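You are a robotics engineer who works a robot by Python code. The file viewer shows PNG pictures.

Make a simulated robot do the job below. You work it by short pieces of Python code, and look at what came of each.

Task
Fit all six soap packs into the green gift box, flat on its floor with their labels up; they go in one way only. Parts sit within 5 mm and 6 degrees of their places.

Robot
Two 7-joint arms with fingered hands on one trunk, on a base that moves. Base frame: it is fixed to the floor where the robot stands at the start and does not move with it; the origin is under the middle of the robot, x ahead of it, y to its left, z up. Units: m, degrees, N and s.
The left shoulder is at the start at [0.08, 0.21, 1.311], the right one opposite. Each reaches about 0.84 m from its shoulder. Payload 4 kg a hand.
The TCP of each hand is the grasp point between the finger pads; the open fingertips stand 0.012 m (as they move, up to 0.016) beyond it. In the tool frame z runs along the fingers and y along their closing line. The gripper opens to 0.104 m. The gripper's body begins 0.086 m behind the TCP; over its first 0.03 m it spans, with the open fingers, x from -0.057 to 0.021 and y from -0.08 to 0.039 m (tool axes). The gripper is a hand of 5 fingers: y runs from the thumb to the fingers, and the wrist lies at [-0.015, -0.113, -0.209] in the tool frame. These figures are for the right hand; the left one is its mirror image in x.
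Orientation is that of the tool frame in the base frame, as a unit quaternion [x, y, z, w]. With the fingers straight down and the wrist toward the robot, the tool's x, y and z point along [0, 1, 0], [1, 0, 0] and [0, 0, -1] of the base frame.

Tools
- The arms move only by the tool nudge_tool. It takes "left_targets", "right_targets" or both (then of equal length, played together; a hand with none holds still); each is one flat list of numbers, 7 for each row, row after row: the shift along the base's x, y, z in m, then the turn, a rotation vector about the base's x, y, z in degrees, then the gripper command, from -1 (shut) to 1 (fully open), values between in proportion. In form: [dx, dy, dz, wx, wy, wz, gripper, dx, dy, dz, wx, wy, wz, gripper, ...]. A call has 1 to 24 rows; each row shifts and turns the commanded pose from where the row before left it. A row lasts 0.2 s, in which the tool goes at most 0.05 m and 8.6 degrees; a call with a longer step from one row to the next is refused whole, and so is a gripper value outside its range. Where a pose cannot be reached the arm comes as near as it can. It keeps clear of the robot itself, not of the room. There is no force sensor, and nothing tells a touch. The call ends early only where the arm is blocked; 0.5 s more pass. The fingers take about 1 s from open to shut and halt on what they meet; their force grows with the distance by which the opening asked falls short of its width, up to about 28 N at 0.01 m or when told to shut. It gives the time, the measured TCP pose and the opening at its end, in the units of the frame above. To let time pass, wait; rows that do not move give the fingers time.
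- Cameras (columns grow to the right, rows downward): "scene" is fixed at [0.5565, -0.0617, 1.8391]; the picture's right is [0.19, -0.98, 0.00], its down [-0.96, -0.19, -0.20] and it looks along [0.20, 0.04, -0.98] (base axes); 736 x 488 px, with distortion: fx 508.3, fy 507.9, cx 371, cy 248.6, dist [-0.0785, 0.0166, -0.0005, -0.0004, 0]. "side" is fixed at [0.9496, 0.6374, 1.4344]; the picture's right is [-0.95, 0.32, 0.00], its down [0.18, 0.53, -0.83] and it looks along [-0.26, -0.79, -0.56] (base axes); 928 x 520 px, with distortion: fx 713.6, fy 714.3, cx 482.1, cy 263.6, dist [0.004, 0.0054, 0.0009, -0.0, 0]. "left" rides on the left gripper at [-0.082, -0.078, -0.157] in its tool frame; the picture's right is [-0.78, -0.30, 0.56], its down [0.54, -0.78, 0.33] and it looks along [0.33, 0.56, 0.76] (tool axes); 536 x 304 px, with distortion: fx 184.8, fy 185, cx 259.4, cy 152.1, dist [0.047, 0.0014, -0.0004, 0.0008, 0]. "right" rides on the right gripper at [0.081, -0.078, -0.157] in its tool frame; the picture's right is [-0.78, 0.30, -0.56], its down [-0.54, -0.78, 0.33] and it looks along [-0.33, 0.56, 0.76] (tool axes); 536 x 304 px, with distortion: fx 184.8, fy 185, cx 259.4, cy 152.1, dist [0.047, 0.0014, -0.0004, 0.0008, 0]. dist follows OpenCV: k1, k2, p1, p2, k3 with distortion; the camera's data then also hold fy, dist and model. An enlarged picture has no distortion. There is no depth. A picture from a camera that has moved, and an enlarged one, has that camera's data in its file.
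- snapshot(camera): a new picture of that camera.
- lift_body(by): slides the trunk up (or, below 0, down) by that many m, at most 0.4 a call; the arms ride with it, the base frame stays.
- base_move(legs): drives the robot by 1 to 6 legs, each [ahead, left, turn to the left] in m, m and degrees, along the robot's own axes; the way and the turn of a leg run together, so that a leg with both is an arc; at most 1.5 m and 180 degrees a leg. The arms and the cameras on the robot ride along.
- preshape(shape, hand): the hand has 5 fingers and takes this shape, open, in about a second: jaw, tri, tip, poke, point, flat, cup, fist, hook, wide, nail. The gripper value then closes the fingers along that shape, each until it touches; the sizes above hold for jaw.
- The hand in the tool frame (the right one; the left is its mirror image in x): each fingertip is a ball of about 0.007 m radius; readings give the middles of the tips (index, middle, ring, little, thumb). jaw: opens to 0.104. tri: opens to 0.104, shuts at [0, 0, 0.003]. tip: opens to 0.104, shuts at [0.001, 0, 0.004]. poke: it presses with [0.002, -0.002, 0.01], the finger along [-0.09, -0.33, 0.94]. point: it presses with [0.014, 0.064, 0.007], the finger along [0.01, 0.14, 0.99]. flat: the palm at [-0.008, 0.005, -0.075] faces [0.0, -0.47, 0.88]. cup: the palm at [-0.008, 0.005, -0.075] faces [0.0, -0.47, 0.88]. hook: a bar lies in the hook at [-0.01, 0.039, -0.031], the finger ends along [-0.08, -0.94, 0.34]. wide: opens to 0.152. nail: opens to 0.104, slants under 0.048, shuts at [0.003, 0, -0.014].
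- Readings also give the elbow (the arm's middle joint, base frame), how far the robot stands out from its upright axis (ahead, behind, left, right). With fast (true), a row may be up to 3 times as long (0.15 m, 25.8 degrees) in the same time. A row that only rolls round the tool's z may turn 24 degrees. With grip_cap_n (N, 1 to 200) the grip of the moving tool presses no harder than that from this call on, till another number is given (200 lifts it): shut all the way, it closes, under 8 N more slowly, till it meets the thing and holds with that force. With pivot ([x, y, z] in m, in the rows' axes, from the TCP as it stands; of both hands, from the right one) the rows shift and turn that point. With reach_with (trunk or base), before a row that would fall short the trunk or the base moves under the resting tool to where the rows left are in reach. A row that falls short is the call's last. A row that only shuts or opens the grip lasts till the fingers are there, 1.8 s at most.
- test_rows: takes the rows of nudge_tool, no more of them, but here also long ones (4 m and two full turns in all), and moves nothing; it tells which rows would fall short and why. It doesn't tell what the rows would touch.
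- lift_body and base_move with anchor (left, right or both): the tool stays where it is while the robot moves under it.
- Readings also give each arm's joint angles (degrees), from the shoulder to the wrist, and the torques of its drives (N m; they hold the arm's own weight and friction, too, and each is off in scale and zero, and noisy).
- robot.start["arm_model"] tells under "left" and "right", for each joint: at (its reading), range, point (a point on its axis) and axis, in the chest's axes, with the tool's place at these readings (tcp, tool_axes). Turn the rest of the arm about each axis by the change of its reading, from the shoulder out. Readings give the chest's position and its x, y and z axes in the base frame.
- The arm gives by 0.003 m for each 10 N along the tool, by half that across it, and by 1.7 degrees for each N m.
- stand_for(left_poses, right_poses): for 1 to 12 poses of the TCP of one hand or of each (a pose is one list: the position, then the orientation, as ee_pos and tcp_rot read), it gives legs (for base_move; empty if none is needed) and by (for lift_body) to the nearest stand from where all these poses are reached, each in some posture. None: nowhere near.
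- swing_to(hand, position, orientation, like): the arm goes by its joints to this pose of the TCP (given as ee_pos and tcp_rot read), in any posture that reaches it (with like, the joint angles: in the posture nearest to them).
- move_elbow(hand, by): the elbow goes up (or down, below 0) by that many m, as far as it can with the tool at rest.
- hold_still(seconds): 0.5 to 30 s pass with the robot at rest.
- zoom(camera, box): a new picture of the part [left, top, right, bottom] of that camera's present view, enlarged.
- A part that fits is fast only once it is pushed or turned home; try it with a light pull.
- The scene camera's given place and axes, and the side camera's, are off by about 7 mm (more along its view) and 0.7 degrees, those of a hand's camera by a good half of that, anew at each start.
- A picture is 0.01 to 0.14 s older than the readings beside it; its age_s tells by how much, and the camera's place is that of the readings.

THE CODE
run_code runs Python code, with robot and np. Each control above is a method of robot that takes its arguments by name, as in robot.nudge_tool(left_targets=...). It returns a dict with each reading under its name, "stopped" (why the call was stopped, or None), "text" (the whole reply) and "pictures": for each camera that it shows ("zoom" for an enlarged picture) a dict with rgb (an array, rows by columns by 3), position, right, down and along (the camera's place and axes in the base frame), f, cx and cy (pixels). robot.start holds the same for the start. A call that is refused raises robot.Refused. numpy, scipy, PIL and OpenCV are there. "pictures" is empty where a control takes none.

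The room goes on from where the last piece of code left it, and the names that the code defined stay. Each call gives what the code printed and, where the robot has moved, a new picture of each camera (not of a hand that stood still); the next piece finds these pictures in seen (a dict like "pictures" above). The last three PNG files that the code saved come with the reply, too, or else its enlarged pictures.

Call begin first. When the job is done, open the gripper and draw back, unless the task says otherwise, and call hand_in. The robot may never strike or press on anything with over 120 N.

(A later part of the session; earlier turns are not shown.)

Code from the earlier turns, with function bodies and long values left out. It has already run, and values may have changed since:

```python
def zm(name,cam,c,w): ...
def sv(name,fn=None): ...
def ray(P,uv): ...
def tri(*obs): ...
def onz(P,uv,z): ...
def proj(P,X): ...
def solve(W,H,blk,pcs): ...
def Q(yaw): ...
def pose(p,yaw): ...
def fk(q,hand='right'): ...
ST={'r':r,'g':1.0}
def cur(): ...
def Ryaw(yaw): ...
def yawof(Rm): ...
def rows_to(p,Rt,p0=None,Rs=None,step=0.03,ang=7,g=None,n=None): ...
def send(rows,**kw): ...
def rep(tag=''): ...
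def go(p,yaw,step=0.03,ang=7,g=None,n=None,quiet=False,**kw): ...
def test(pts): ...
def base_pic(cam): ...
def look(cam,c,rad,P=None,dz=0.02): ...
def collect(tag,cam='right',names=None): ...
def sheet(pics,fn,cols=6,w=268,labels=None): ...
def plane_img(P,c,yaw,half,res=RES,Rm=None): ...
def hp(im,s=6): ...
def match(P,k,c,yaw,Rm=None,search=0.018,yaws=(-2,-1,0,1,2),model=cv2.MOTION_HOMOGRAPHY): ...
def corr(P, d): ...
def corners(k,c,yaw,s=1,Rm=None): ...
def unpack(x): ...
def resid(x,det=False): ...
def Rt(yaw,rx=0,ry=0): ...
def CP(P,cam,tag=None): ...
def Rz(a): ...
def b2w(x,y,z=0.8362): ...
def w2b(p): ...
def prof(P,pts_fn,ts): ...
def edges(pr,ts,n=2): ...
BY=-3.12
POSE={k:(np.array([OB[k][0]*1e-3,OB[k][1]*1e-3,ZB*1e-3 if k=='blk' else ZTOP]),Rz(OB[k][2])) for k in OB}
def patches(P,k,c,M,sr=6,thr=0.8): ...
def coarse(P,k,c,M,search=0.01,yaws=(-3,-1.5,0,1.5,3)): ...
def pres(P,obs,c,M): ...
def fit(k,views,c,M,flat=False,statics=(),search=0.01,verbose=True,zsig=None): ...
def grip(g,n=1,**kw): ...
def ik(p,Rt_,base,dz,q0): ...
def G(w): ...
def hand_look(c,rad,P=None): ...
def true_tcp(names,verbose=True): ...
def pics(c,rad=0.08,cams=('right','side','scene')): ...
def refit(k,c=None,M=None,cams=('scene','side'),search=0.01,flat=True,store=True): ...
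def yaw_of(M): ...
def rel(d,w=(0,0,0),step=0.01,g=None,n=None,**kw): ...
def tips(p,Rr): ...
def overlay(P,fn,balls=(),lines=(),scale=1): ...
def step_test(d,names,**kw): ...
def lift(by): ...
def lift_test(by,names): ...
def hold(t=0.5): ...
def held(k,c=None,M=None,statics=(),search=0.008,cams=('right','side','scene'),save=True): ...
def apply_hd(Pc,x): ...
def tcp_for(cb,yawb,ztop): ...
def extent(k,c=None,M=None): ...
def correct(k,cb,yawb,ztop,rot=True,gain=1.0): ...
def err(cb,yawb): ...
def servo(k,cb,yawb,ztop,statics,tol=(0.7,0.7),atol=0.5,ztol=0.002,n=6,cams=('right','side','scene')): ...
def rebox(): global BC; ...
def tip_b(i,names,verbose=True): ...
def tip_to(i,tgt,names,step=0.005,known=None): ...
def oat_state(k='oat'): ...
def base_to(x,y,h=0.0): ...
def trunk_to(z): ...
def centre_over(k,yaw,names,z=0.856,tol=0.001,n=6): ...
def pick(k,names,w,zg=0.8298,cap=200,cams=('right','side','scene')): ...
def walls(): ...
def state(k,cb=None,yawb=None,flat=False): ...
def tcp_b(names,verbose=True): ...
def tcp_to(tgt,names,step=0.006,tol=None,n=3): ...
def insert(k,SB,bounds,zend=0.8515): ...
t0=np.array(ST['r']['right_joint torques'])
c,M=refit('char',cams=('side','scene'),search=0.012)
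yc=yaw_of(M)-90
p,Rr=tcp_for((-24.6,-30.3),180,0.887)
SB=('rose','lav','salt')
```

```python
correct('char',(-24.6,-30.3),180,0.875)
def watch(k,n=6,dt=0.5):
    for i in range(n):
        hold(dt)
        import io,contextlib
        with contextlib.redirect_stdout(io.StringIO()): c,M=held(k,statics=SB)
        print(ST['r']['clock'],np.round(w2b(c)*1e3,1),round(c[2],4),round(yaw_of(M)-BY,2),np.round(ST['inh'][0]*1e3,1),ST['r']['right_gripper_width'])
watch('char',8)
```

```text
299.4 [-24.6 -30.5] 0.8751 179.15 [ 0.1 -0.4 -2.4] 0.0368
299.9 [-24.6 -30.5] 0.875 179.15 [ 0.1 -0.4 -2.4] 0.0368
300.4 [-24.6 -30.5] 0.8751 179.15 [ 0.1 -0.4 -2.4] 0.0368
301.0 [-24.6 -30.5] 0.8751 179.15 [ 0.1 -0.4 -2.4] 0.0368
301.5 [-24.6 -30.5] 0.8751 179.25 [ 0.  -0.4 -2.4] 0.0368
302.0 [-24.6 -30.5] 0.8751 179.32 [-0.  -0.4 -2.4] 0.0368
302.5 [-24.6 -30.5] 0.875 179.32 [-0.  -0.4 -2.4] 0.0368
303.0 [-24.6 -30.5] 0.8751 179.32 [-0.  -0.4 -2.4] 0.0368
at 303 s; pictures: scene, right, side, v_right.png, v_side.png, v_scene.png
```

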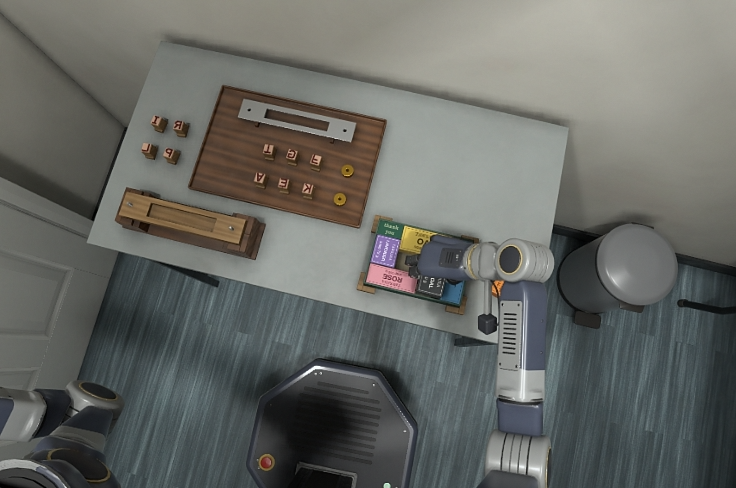

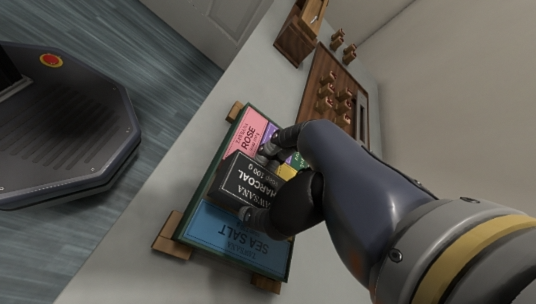

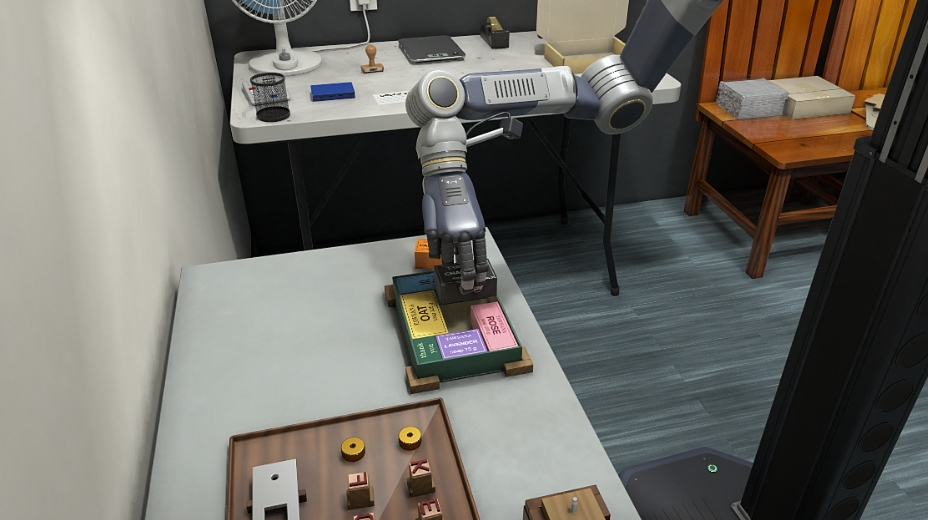

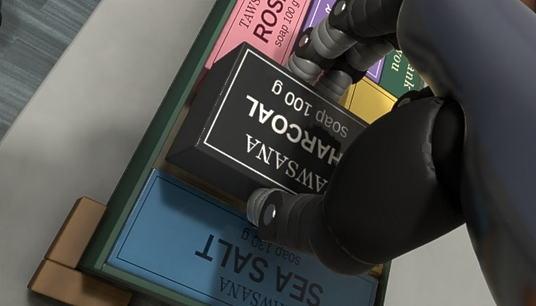

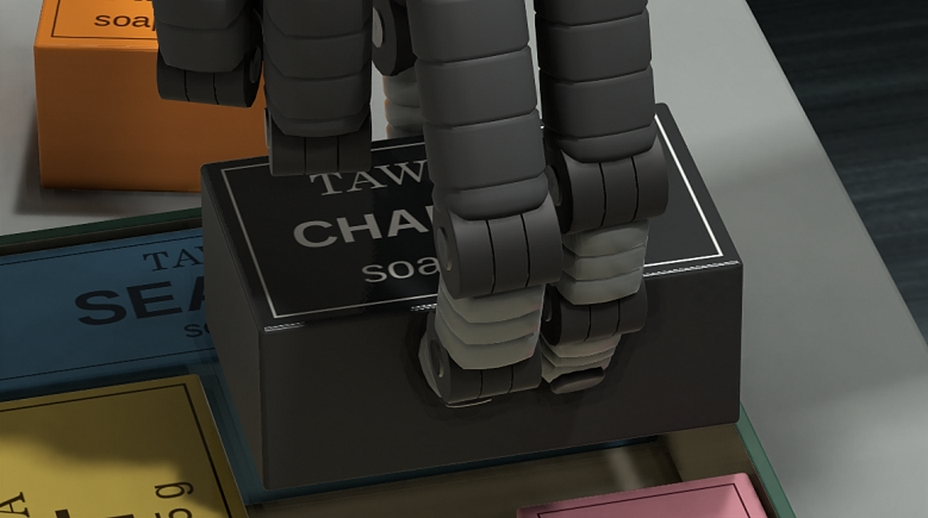

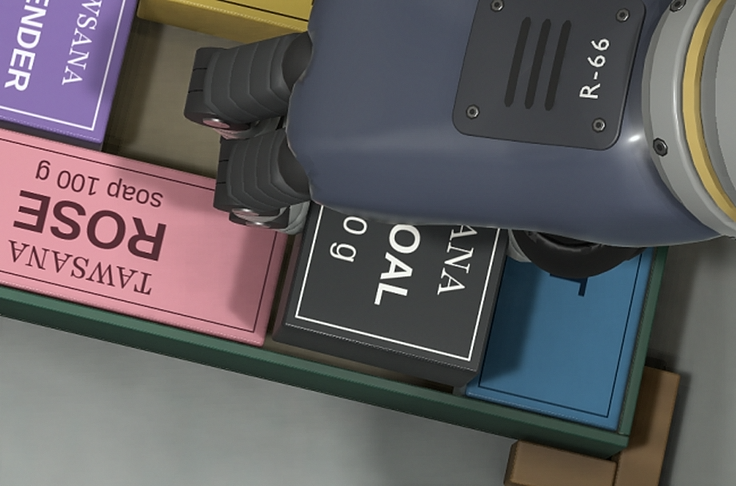

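```python
ok=servo('char',(-24.6,-30.3),180,0.8712,SB,tol=(0.5,0.5),atol=0.4,n=10);print(ok)
insert('char',SB,(-64.8,15.5,-55.5,-5.2),zend=0.8512)
```

```text
char c [ 0.716  -0.142   0.8703] box xy [-25.2 -31. ] yaw(box) -179.72 normal(box,deg) [-0.1  0.3] sd [0.02 0.02 0.03 0.07 0.06 0.04]
   n [('right', 101, 0.02), ('side', 55, 0.03), ('scene', 50, 0.02)] statics [80, 13, 121] hd [ 0.16 -0.01 -0.39 -0.06 -0.15  0.08]
   in hand [-0.  -0.4 -2.4] tilt [ 0.2 -0.1] tcp [ 0.716  -0.1416  0.868 ] [87.4  0.4  0. ]
   extent bottom x -64.5..14.2 y -55.6..-6.7 | top x -64.6..14.2 y -55.4..-6.5  top z 0.8703
char c [ 0.7171 -0.1415  0.8706] box xy [-24.2 -30.4] yaw(box) -179.72 normal(box,deg) [-0.1  0.3] sd [0.02 0.02 0.03 0.07 0.06 0.04]
   n [('right', 100, 0.02), ('side', 56, 0.04), ('scene', 50, 0.02)] statics [81, 10, 118] hd [ 0.48 -1.23 -0.05  0.01 -0.25  0.01]
   in hand [-0.1 -0.4 -2.3] tilt [ 0.2 -0.2] tcp [ 0.717  -0.1412  0.8682] [87.3  0.5  0.1]
   extent bottom x -63.5..15.2 y -55.1..-6.2 | top x -63.6..15.2 y -54.9..-6.0  top z 0.8706
True
   extent bottom x -63.5..15.2 y -55.1..-6.2 | top x -63.6..15.2 y -54.9..-6.0  top z 0.8706
char c [ 0.7171 -0.141   0.8644] box xy [-24.2 -29.9] yaw(box) -179.7 normal(box,deg) [-0.1  0.3] sd [0.02 0.02 0.03 0.07 0.06 0.04]
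   n [('right', 101, 0.02), ('side', 55, 0.03), ('scene', 50, 0.02)] statics [81, 12, 120] hd [ 0.09 -0.68 -0.26  0.02 -0.15  0.06]
   in hand [ 0.  -0.4 -2.5] tilt [ 0.2 -0.1] tcp [ 0.7172 -0.1406  0.8619] [87.4  0.4  0.1]
   extent bottom x -63.5..15.3 y -54.6..-5.6 | top x -63.5..15.2 y -54.4..-5.5  top z 0.8644
   dtorque [ 0.04  0.22  0.12  0.26 -0.02  0.    0.  ]
char c [ 0.7169 -0.1413  0.8567] box xy [-24.4 -30.3] yaw(box) -179.67 normal(box,deg) [-0.1  0.3] sd [0.02 0.02 0.03 0.07 0.06 0.04]
   n [('right', 101, 0.02), ('side', 55, 0.02), ('scene', 50, 0.02)] statics [80, 12, 116] hd [-0.48 -0.82  0.28 -0.01 -0.05  0.11]
   in hand [ 0.  -0.4 -2.4] tilt [ 0.1 -0. ] tcp [ 0.7169 -0.1409  0.8543] [87.4  0.4 -0. ]
   extent bottom x -63.7..15.1 y -54.9..-6.0 | top x -63.7..15.0 y -54.7..-5.8  top z 0.8567
   dtorque [-0.05  0.03  0.13  0.14 -0.03 -0.02  0.01]
char c [ 0.7169 -0.141   0.8515] box xy [-24.4 -30. ] yaw(box) -179.71 normal(box,deg) [-0.1  0.3] sd [0.02 0.02 0.03 0.07 0.06 0.04]
   n [('right', 102, 0.02), ('side', 55, 0.03), ('scene', 49, 0.03)] statics [81, 12, 116] hd [ 0.38  0.3  -0.6  -0.02 -0.1   0.  ]
   in hand [ 0.  -0.4 -2.4] tilt [ 0.1 -0.1] tcp [ 0.7169 -0.1407  0.8491] [87.4  0.4  0. ]
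   extent bottom x -63.7..15.1 y -54.6..-5.7 | top x -63.8..15.0 y -54.4..-5.5  top z 0.8515
   dtorque [-0.08 -0.11  0.04  0.13 -0.03 -0.03  0.  ]
at 309 s; pictures: scene, right, left, side, v_right.png, v_side.png, v_scene.png
```

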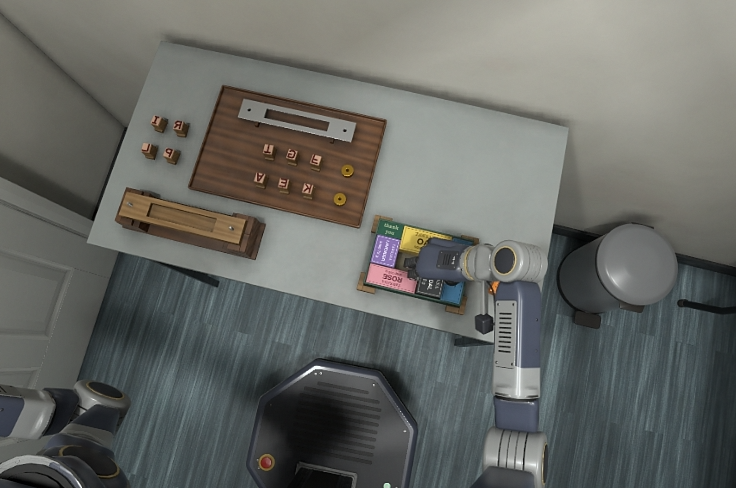

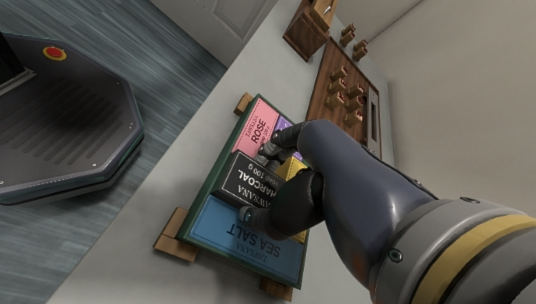

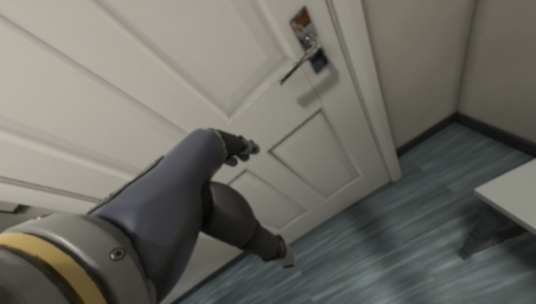

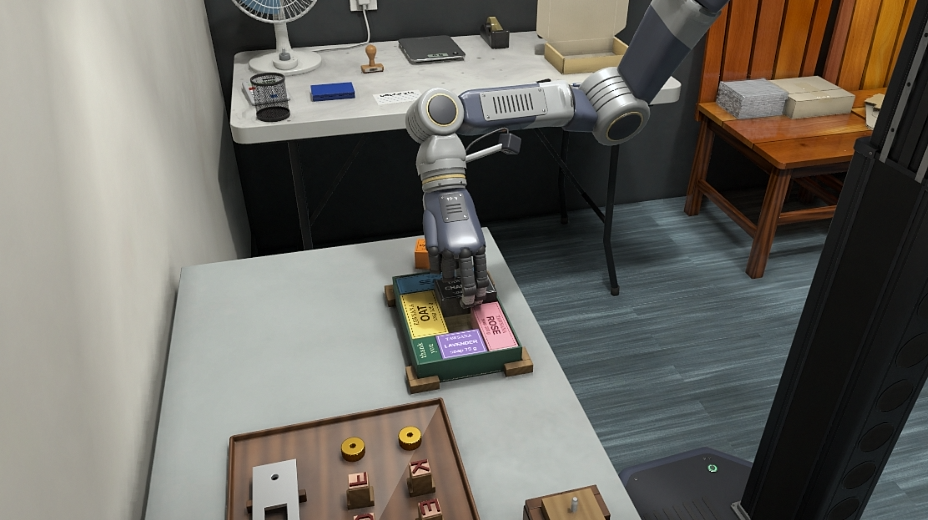

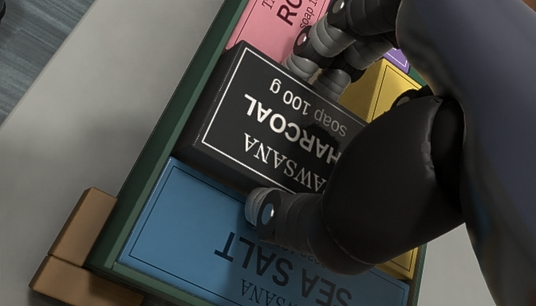

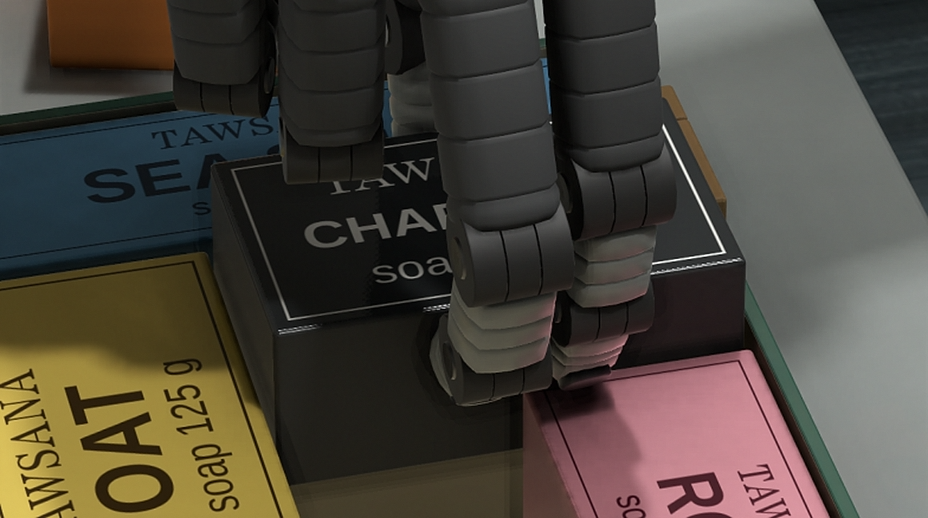

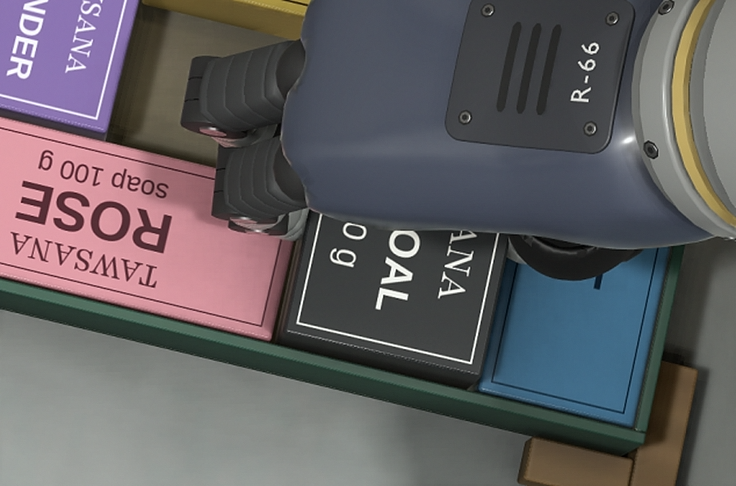

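```python
t0=np.array(ST['r']['right_joint torques'])
rel(Rz(BY)@np.array([-0.0003,-0.0015,-0.0005]),step=0.002);hold(0.5);_=held('char',statics=SB);extent('char');print(np.array(ST['r']['right_joint torques'])-t0)
if ST['pack'][0][2]>0.8515: lift(0.8505-ST['pack'][0][2]);hold(0.5);_=held('char',statics=SB);extent('char')
r=grip(G(0.060));hold(0.5)
rel([0,0,0.04],step=0.008)
c,M=POSE['pap'];yp=yaw_of(M)-90
go((c[0],c[1],0.895),yp,g=G(0.058));hold(0.5);rebox()
state('char',(-24.6,-31),180);state('rose');state('lav');state('oat');state('salt')
_=pics(b2w(-0.01,0.0,0.835),0.11)
```

```text
char c [ 0.7162 -0.1425  0.8508] box xy [-25.  -31.5] yaw(box) -179.99 normal(box,deg) [-0.1  0.2] sd [0.02 0.02 0.03 0.07 0.06 0.04]
   n [('right', 102, 0.02), ('side', 55, 0.02), ('scene', 49, 0.02)] statics [82, 11, 107] hd [ 1.15  0.9  -1.29  0.05 -0.08  0.01]
   in hand [ 0.1 -0.4 -2.5] tilt [ 0.1 -0.2] tcp [ 0.7163 -0.1421  0.8483] [87.3  0.3  0. ]
   extent bottom x -64.2..14.3 y -55.8..-7.3 | top x -64.2..14.3 y -55.7..-7.2  top z 0.8508
[ 0.43  0.34  0.17 -0.03 -0.21 -0.02 -0.05]
 tcp [ 0.7273 -0.283   0.8932] ypr [69.85 -0.32  0.17] w 0.0582 q [55.0, 36.8, -43.5, 71.9, 61.9, -93.5, -78.8] elb [0.412, -0.3366, 1.0371]
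blk c [ 0.797  -0.0452  0.8347] box xy [50.4 70.1] yaw(box) -89.92 normal(box,deg) [-0. -0.] sd [0.03 0.02 0.01 0.01 0.01 0.13]
   n [('scene', 26, 0.01), ('side', 26, 0.01)] statics [] hd [-0. -0. -0. -0.  0. -0.]
box centre [ 0.7429 -0.1125  0.8362]
char c [ 0.7159 -0.1414  0.8347] box xy [-25.4 -30.4] yaw(box) -179.76 normal(box,deg) [-0.  0.] sd [0.01 0.02 0.02 0.05 0.05 0.04]
   n [('side', 133, 0.04), ('scene', 133, 0.04)] statics [] hd [-0.  0.  0. -0. -0.  0.]
   extent bottom x -64.7..14.0 y -54.8..-5.9 | top x -64.7..14.0 y -54.8..-5.9  top z 0.8347
rose c [ 0.7006 -0.0651  0.8348] box xy [-44.8  45. ] yaw(box) 89.85 normal(box,deg) [-0.   0.1] sd [0.01 0.02 0.03 0.05 0.11 0.04]
   n [('side', 103, 0.05), ('scene', 108, 0.06)] statics [] hd [-0.  0. -0. -0. -0. -0.]
   extent bottom x -64.2..-25.4 y -4.4..94.2 | top x -64.2..-25.4 y -4.3..94.3  top z 0.8348
lav c [ 0.7526 -0.0423  0.8347] box xy [ 5.9 70.6] yaw(box) 179.52 normal(box,deg) [-0.  0.] sd [0.02 0.02 0.02 0.07 0.08 0.06]
   n [('side', 93, 0.03), ('scene', 93, 0.03)] statics [] hd [ 0.  0. -0. -0. -0.  0.]
   extent bottom x -23.6..35.3 y 46.1..95.1 | top x -23.6..35.3 y 46.1..95.1  top z 0.8347
oat c [ 0.7833 -0.1189  0.8348] box xy [40.7 -4.2] yaw(box) -90.26 normal(box,deg) [ 0. -0.] sd [0.01 0.02 0.02 0.03 0.07 0.04]
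   n [('side', 137, 0.04), ('scene', 137, 0.04)] statics [] hd [ 0.  0. -0. -0. -0. -0.]
   extent bottom x 16.3..65.2 y -53.6..45.1 | top x 16.3..65.2 y -53.6..45.1  top z 0.8348
salt c [ 0.7385 -0.1878  0.8347] box xy [ -0.3 -75.4] yaw(box) 179.97 normal(box,deg) [ 0. -0.] sd [0.01 0.01 0.01 0.05 0.03 0.03]
   n [('side', 149, 0.01), ('scene', 149, 0.01)] statics [] hd [ 0.  0. -0.  0.  0. -0.]
   extent bottom x -64.5..64.0 y -94.7..-56.2 | top x -64.5..64.0 y -94.7..-56.2  top z 0.8347
at 315 s; pictures: scene, right, side, v_right.png, v_side.png, v_scene.png
```

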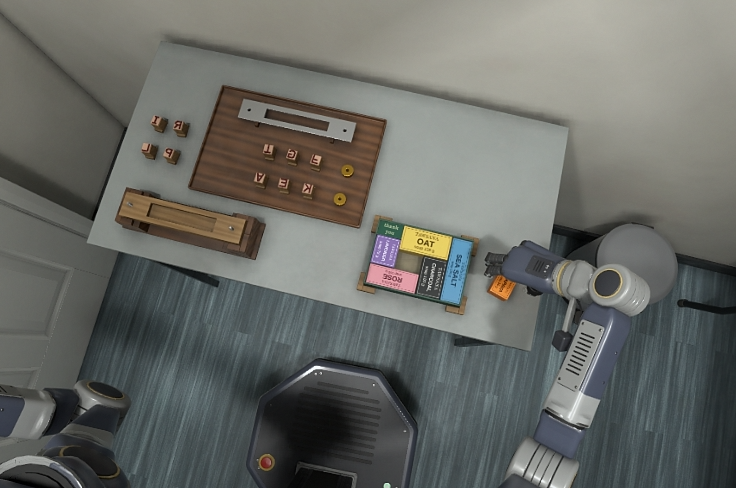

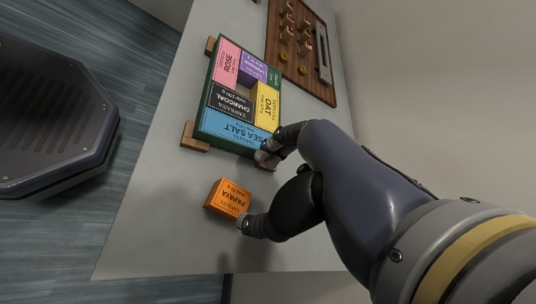

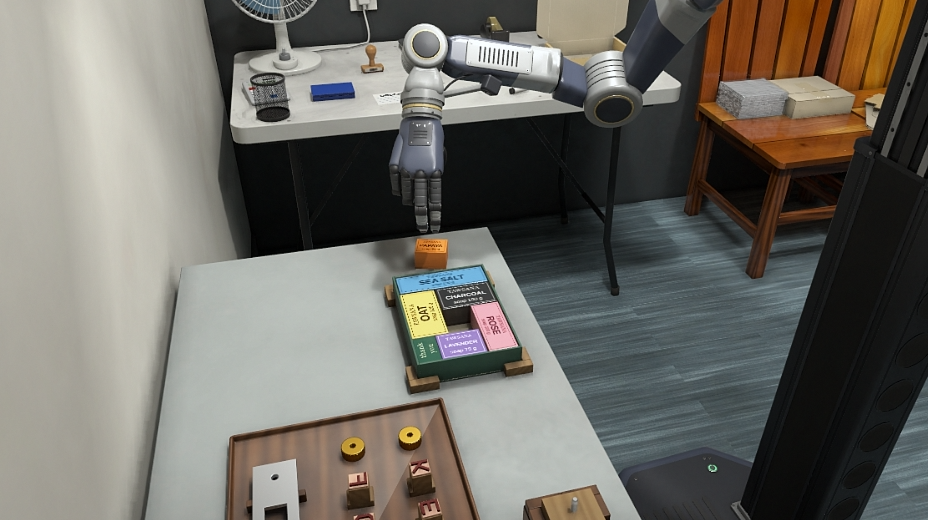

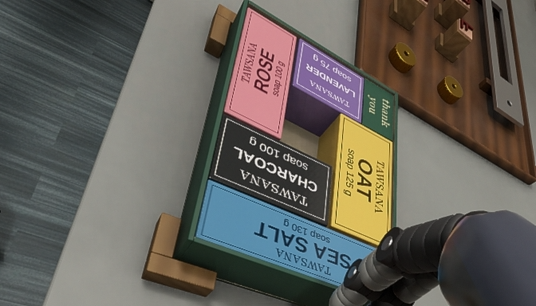

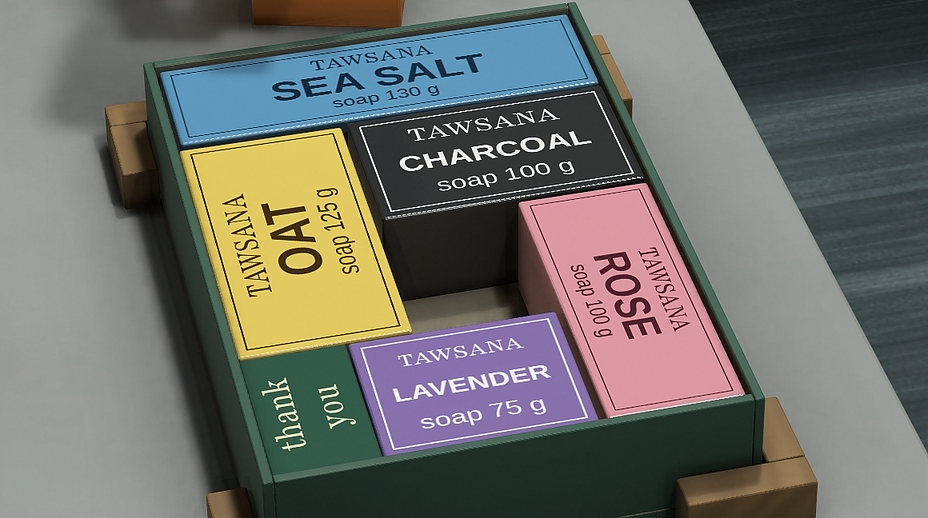

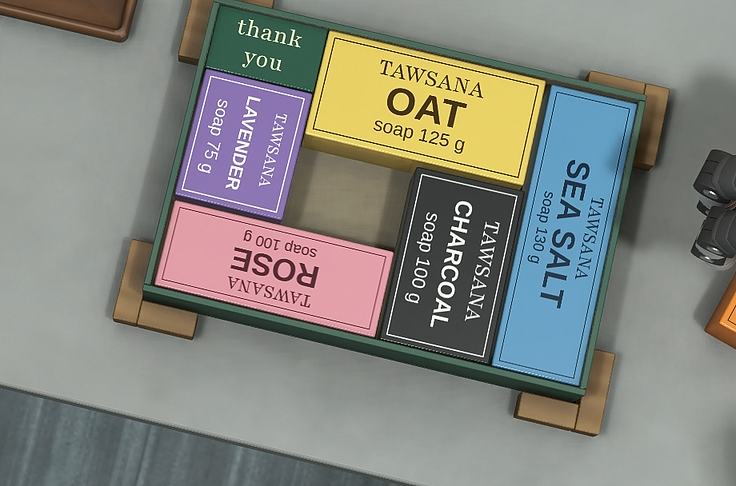

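```python
c,M=refit('pap',cams=('side','scene'),search=0.012);yp=yaw_of(M)-90
go((c[0],c[1],0.86),yp)
refit('pap',store=False)
p=centre_over('pap',yp,['pap','salt','char','rose'])
_=pics(c,0.07)
```

```text
pap c [ 0.7284 -0.2861  0.8317] box xy [  -5.  -174.1] yaw(box) 163.04 normal(box,deg) [-0. -0.] sd [0.02 0.03 0.02 0.01 0.01 0.07]
   n [('side', 80, 0.03), ('scene', 61, 0.03)] statics [] hd [-0.  0.  0. -0.  0. -0.]
 tcp [ 0.7297 -0.2874  0.8619] ypr [69.96 -0.09  0.13] w 0.0582 q [54.5, 35.6, -43.8, 67.0, 60.8, -90.0, -83.3] elb [0.412, -0.334, 1.0317]
pap c [ 0.7284 -0.286   0.8317] box xy [  -5.  -174.1] yaw(box) 163.03 normal(box,deg) [-0. -0.] sd [0.02 0.02 0.01 0.01 0.01 0.09]
   n [('scene', 50, 0.01), ('side', 30, 0.03)] statics [] hd [ 0. -0. -0.  0. -0.  0.]
true tcp [ 0.7293 -0.2869  0.8623] [69.81 -0.08  0.15] diff mm [-0.4  0.5  0.3] [('pap', 80), ('salt', 105), ('char', 130), ('rose', 100)]
true tcp [ 0.7281 -0.2863  0.8554] [69.8  -0.09  0.16] diff mm [-0.6  0.2  2. ] [('pap', 80), ('salt', 102), ('char', 129), ('rose', 100)]
at 318 s; pictures: scene, right, side, v_right.png, v_side.png, v_scene.png
```

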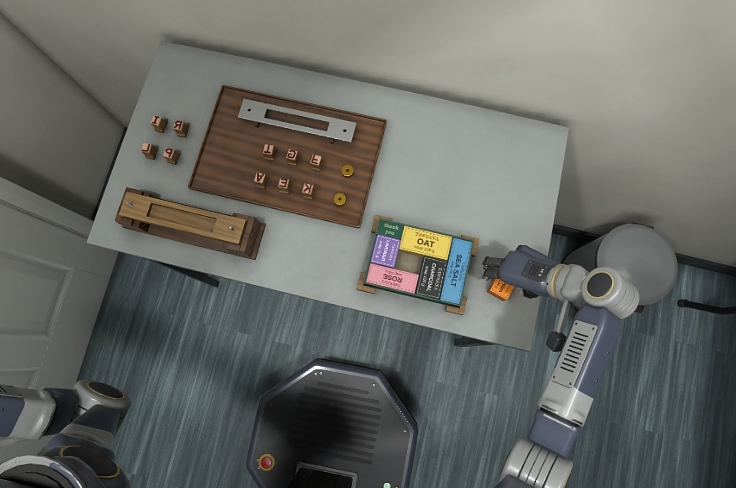

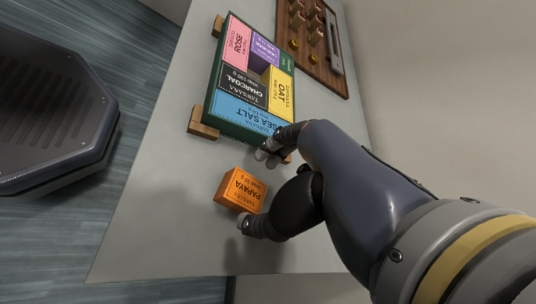

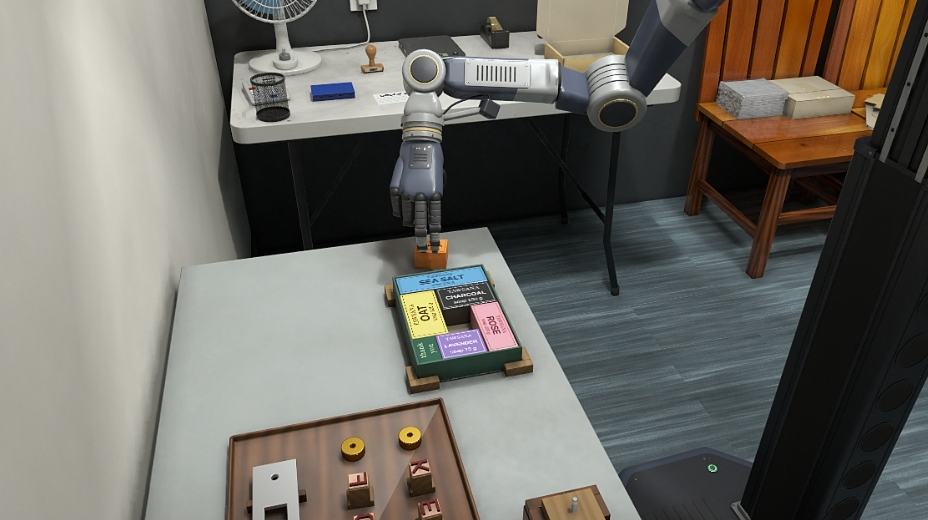

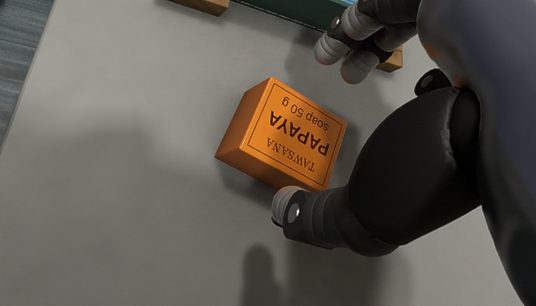

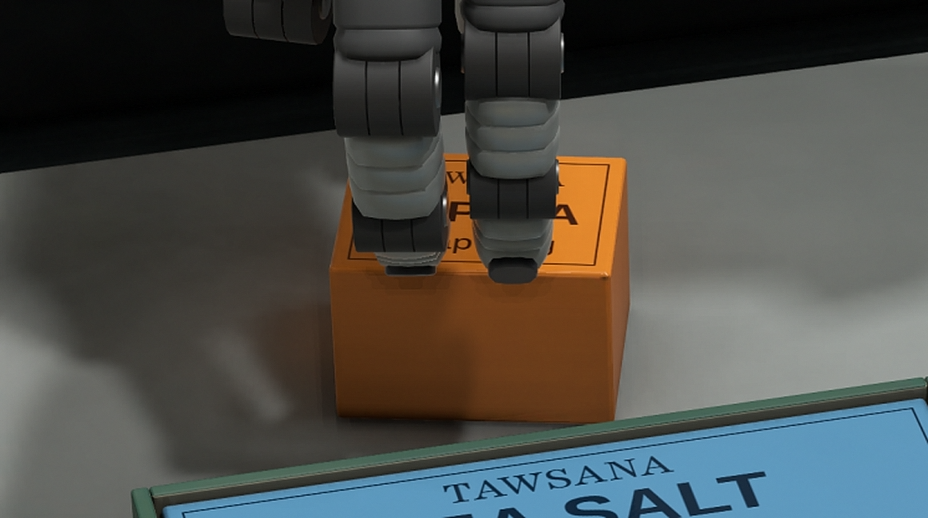

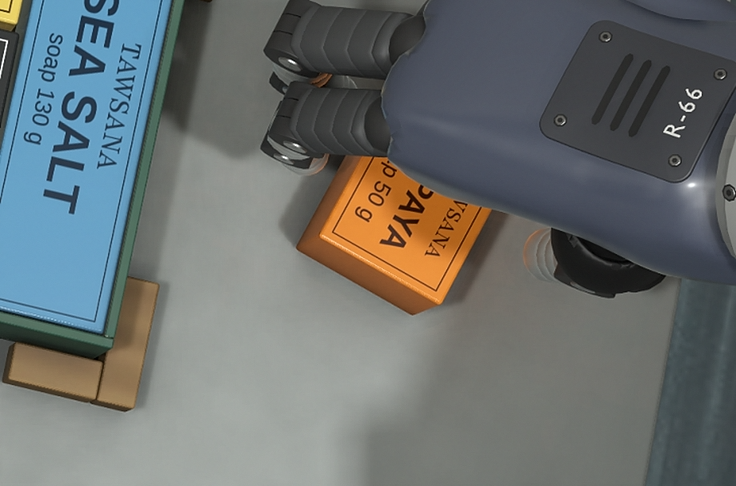

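```python
pick('pap',['pap','salt','char','rose'],0.0385)
assert abs(ST['inh'][0][2]+0.002)<0.0015 and ST['pack'][0][2]>0.836
lift(0.052);hold(0.5)
p,Rr=tcp_for((-4.5,20.2),90,0.887)
go(p,Rr,step=0.02,ang=5);hold()
SB=('blk','lav','rose')
rebox()
_=held('pap',statics=SB);extent('pap')
ok=servo('pap',(-4.5,20.2),90,0.871,SB,tol=(0.5,0.6),atol=0.6,n=10);print(ok)
```

```text
true tcp [ 0.7285 -0.2867  0.8301] [69.81 -0.09  0.16] diff mm [0.2 0.  1. ] [('pap', 75), ('salt', 102), ('char', 130), ('rose', 100)]
offset [ 0.3  0.5 -1.6]
0.0307 [[0.008, 0.0236, 0.0048], [-0.009, 0.0236, 0.0045], [-0.0251, -0.0047, -0.0648], [-0.0368, -0.0054, -0.0709], [0.0, -0.024, 0.0028]]
pap c [ 0.7287 -0.2862  0.8318] box xy [  -4.7 -174.3] yaw(box) 163.13 normal(box,deg) [-0.1  0.1] sd [0.04 0.03 0.07 0.19 0.15 0.1 ]
   n [('right', 71, 0.02), ('side', 10, 0.08), ('scene', 34, 0.09)] statics [105, 130, 100] hd [-1.38 -1.14  0.44 -0.09 -0.05  0.12]
   in hand [ 0.1  0.5 -1.8] tilt [0.3 0.2] tcp [ 0.7286 -0.2867  0.83  ] [69.8 -0.1  0.2]
pap c [ 0.7284 -0.286   0.8396] box xy [  -5.  -174.1] yaw(box) 163.11 normal(box,deg) [-0.2  0.2] sd [0.03 0.03 0.06 0.17 0.14 0.09]
   n [('right', 71, 0.03), ('side', 10, 0.03), ('scene', 34, 0.04)] statics [105, 129, 100] hd [ 0.46 -0.75 -0.24  0.04  0.02 -0.01]
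   in hand [ 0.1  0.6 -1.7] tilt [0.4 0.1] tcp [ 0.7283 -0.2866  0.8379] [69.8 -0.1  0.1]
0.0307
pap c [ 0.7284 -0.286   0.8396] box xy [  -5.  -174.1] yaw(box) 163.09 normal(box,deg) [-0.3  0.2] sd [0.03 0.03 0.07 0.18 0.15 0.1 ]
   n [('right', 71, 0.03), ('side', 10, 0.04), ('scene', 34, 0.06)] statics [105, 130, 100] hd [ 0.51 -0.76 -0.24  0.04  0.02 -0.01]
   in hand [ 0.1  0.6 -1.7] tilt [0.4 0.1] tcp [ 0.7283 -0.2866  0.8379] [69.8 -0.1  0.1]
0.0307
pap c [ 0.7284 -0.286   0.8396] box xy [  -5.  -174.1] yaw(box) 163.09 normal(box,deg) [-0.3  0.2] sd [0.03 0.03 0.07 0.18 0.15 0.1 ]
   n [('right', 71, 0.03), ('side', 10, 0.04), ('scene', 34, 0.06)] statics [105, 129, 100] hd [ 0.52 -0.76 -0.25  0.03  0.01 -0.01]
   in hand [ 0.1  0.6 -1.7] tilt [0.4 0.1] tcp [ 0.7283 -0.2866  0.8379] [69.8 -0.1  0.1]
0.0307
 tcp [ 0.7398 -0.0904  0.8839] ypr [-3.08 -0.16  0.  ] w 0.0302 q [27.9, 11.1, -51.6, 94.8, -8.7, -68.7, 29.6] elb [0.3621, -0.2257, 1.0122]
blk c [ 0.797  -0.0452  0.8347] box xy [50.4 70.1] yaw(box) -89.93 normal(box,deg) [-0. -0.] sd [0.03 0.02 0.01 0.01 0.01 0.13]
   n [('scene', 26, 0.01), ('side', 26, 0.01)] statics [] hd [-0.  0.  0. -0. -0.  0.]
box centre [ 0.7429 -0.1125  0.8362]
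pap c [ 0.7394 -0.0903  0.8858] box xy [-4.6 21.9] yaw(box) 91.35 normal(box,deg) [0.2 0.3] sd [0.03 0.07 0.06 0.06 0.1  0.08]
   n [('right', 67, 0.01), ('side', 79, 0.01), ('scene', 3, 0.02)] statics [26, 93, 102] hd [-1.64  0.02 -0.58  0.03 -0.08 -0.05]
   in hand [ 0.6  0.3 -1.8] tilt [0.5 0.2] tcp [ 0.7391 -0.0909  0.8841] [-3.  -0.1  0.2]
   extent bottom x -24.5..15.1 y -2.9..46.5 | top x -24.5..15.2 y -2.8..46.6  top z 0.8858
pap c [ 0.7392 -0.0923  0.8729] box xy [-4.8 19.9] yaw(box) 89.83 normal(box,deg) [ 0. -0.] sd [0.02 0.04 0.04 0.07 0.11 0.08]
   n [('right', 69, 0.02), ('side', 77, 0.01), ('scene', 4, 0.02)] statics [26, 93, 100] hd [-0.12  0.61 -0.39  0.04 -0.01 -0.07]
   in hand [ 0.7  0.2 -1.8] tilt [0.4 0.2] tcp [ 0.7389 -0.093   0.871 ] [-4.2 -0.2  0.4]
   extent bottom x -24.1..14.5 y -4.4..44.2 | top x -24.1..14.5 y -4.4..44.2  top z 0.8729
True
at 335 s; pictures: scene, right, left, side, v_right.png, v_side.png, v_scene.png
```

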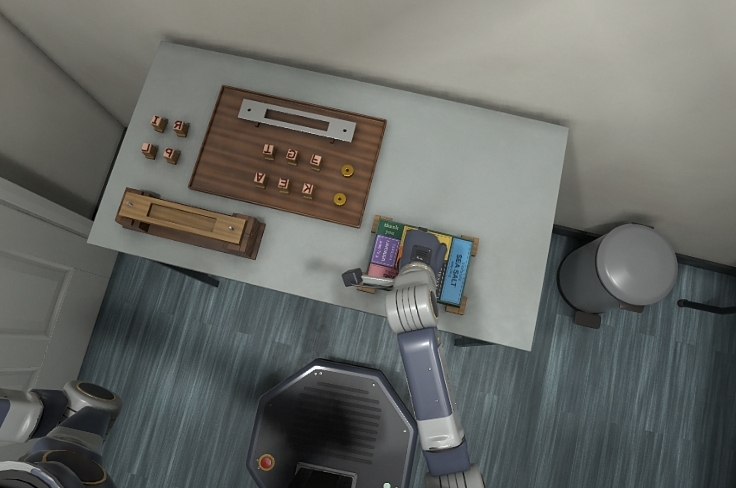

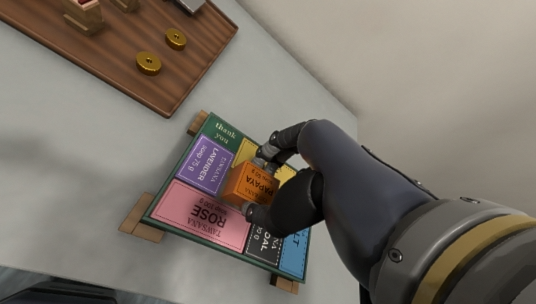

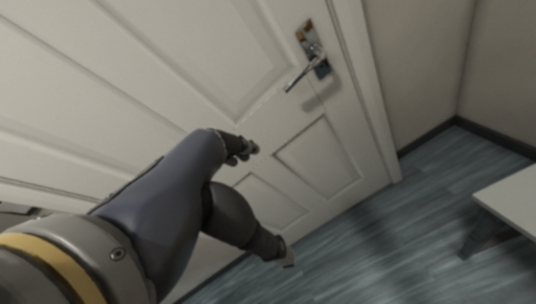

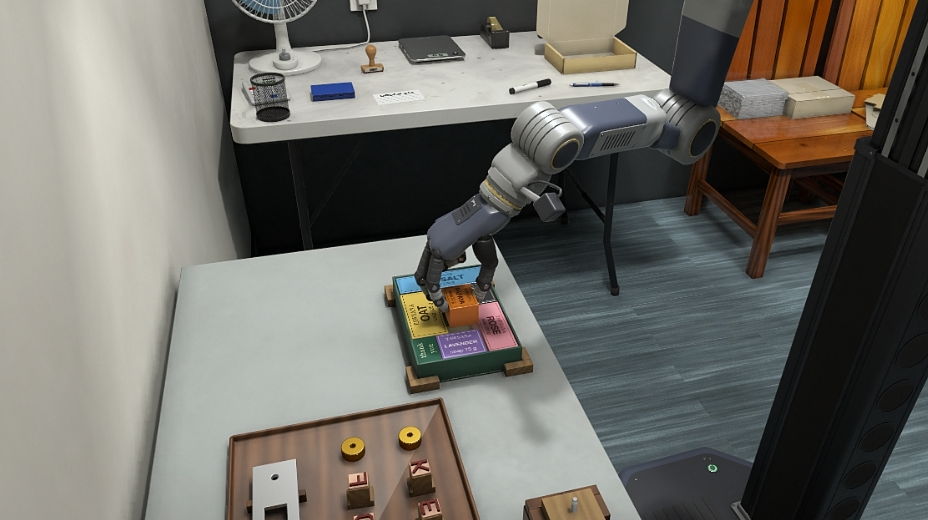

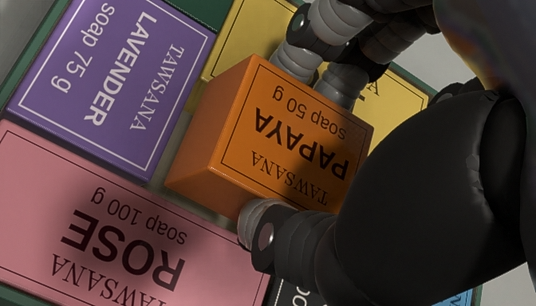

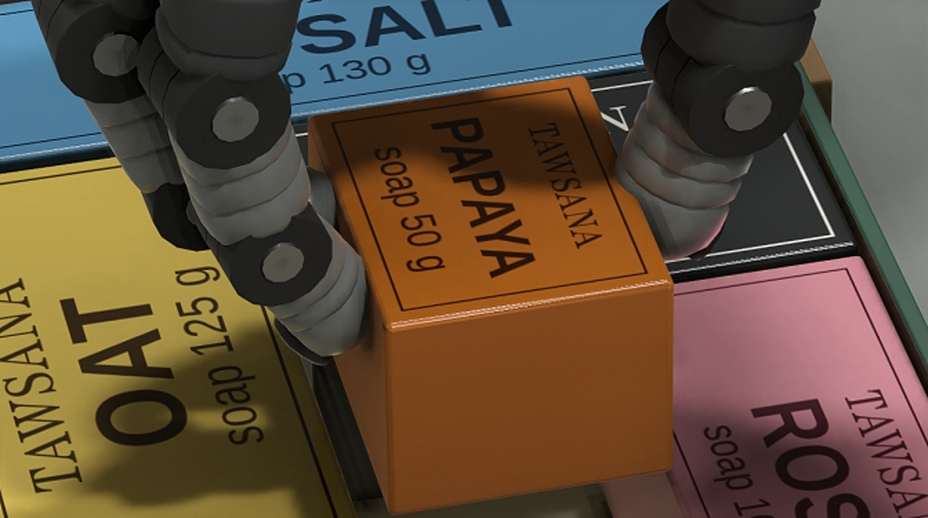

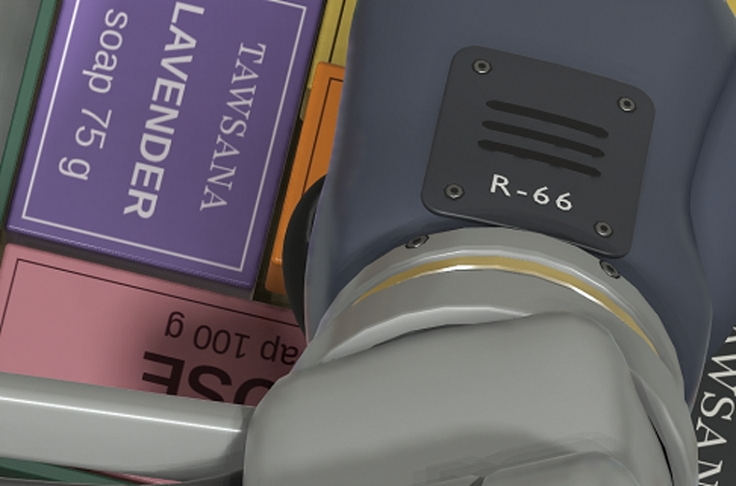

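```python
insert('pap',SB,(-24.8,15.8,-5.2,45.5),zend=0.8505)
```

```text
extent bottom x -24.1..14.5 y -4.4..44.2 | top x -24.1..14.5 y -4.4..44.2  top z 0.8729
pap c [ 0.7396 -0.0915  0.8631] box xy [-4.4 20.7] yaw(box) 87.71 normal(box,deg) [0.2 0.1] sd [0.02 0.04 0.04 0.06 0.11 0.08]
   n [('right', 69, 0.01), ('side', 80, 0.01), ('scene', 4, 0.03)] statics [26, 93, 97] hd [ 0.21  0.11 -0.77  0.08 -0.07 -0.03]
   in hand [ 1.4  0.5 -1.7] tilt [0.6 0.3] tcp [ 0.739  -0.0928  0.8614] [-4.3 -0.1  0.5]
   extent bottom x -24.7..15.7 y -4.3..45.7 | top x -24.6..15.8 y -4.3..45.7  top z 0.8631
   dtorque [ 0.06 -0.26 -0.01  0.06 -0.09 -0.01 -0.03]
pap c [ 0.7397 -0.0914  0.8568] box xy [-4.3 20.8] yaw(box) 87.96 normal(box,deg) [0.1 0.2] sd [0.02 0.04 0.04 0.07 0.11 0.08]
   n [('right', 69, 0.02), ('side', 77, 0.02), ('scene', 3, 0.16)] statics [26, 93, 96] hd [-0.41 -0.44 -0.73  0.07 -0.05  0.11]
   in hand [ 1.2  0.5 -1.6] tilt [0.7 0.2] tcp [ 0.7391 -0.0925  0.8552] [-4.2 -0.1  0.5]
   extent bottom x -24.5..15.7 y -4.2..45.6 | top x -24.4..15.8 y -4.1..45.7  top z 0.8568
   dtorque [ 0.52  0.4   0.1   0.4   0.04 -0.1  -0.06]
pap c [ 0.7399 -0.0917  0.8509] box xy [-4.1 20.5] yaw(box) 88.42 normal(box,deg) [0.2 0.2] sd [0.02 0.04 0.03 0.06 0.11 0.08]
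   n [('right', 70, 0.01), ('side', 80, 0.02), ('scene', 3, 0.08)] statics [26, 93, 97] hd [ 1.05  0.35  0.4  -0.02 -0.13 -0.02]
   in hand [ 1.   0.5 -1.6] tilt [0.6 0.2] tcp [ 0.7393 -0.0927  0.8493] [-4.2 -0.   0.4]
   extent bottom x -24.2..15.7 y -4.3..45.2 | top x -24.0..15.8 y -4.2..45.3  top z 0.8509
   dtorque [-0.05 -0.27 -0.14  0.23 -0.04 -0.02 -0.03]
at 339 s; pictures: scene, right, left, side, v_right.png, v_side.png, v_scene.png
```

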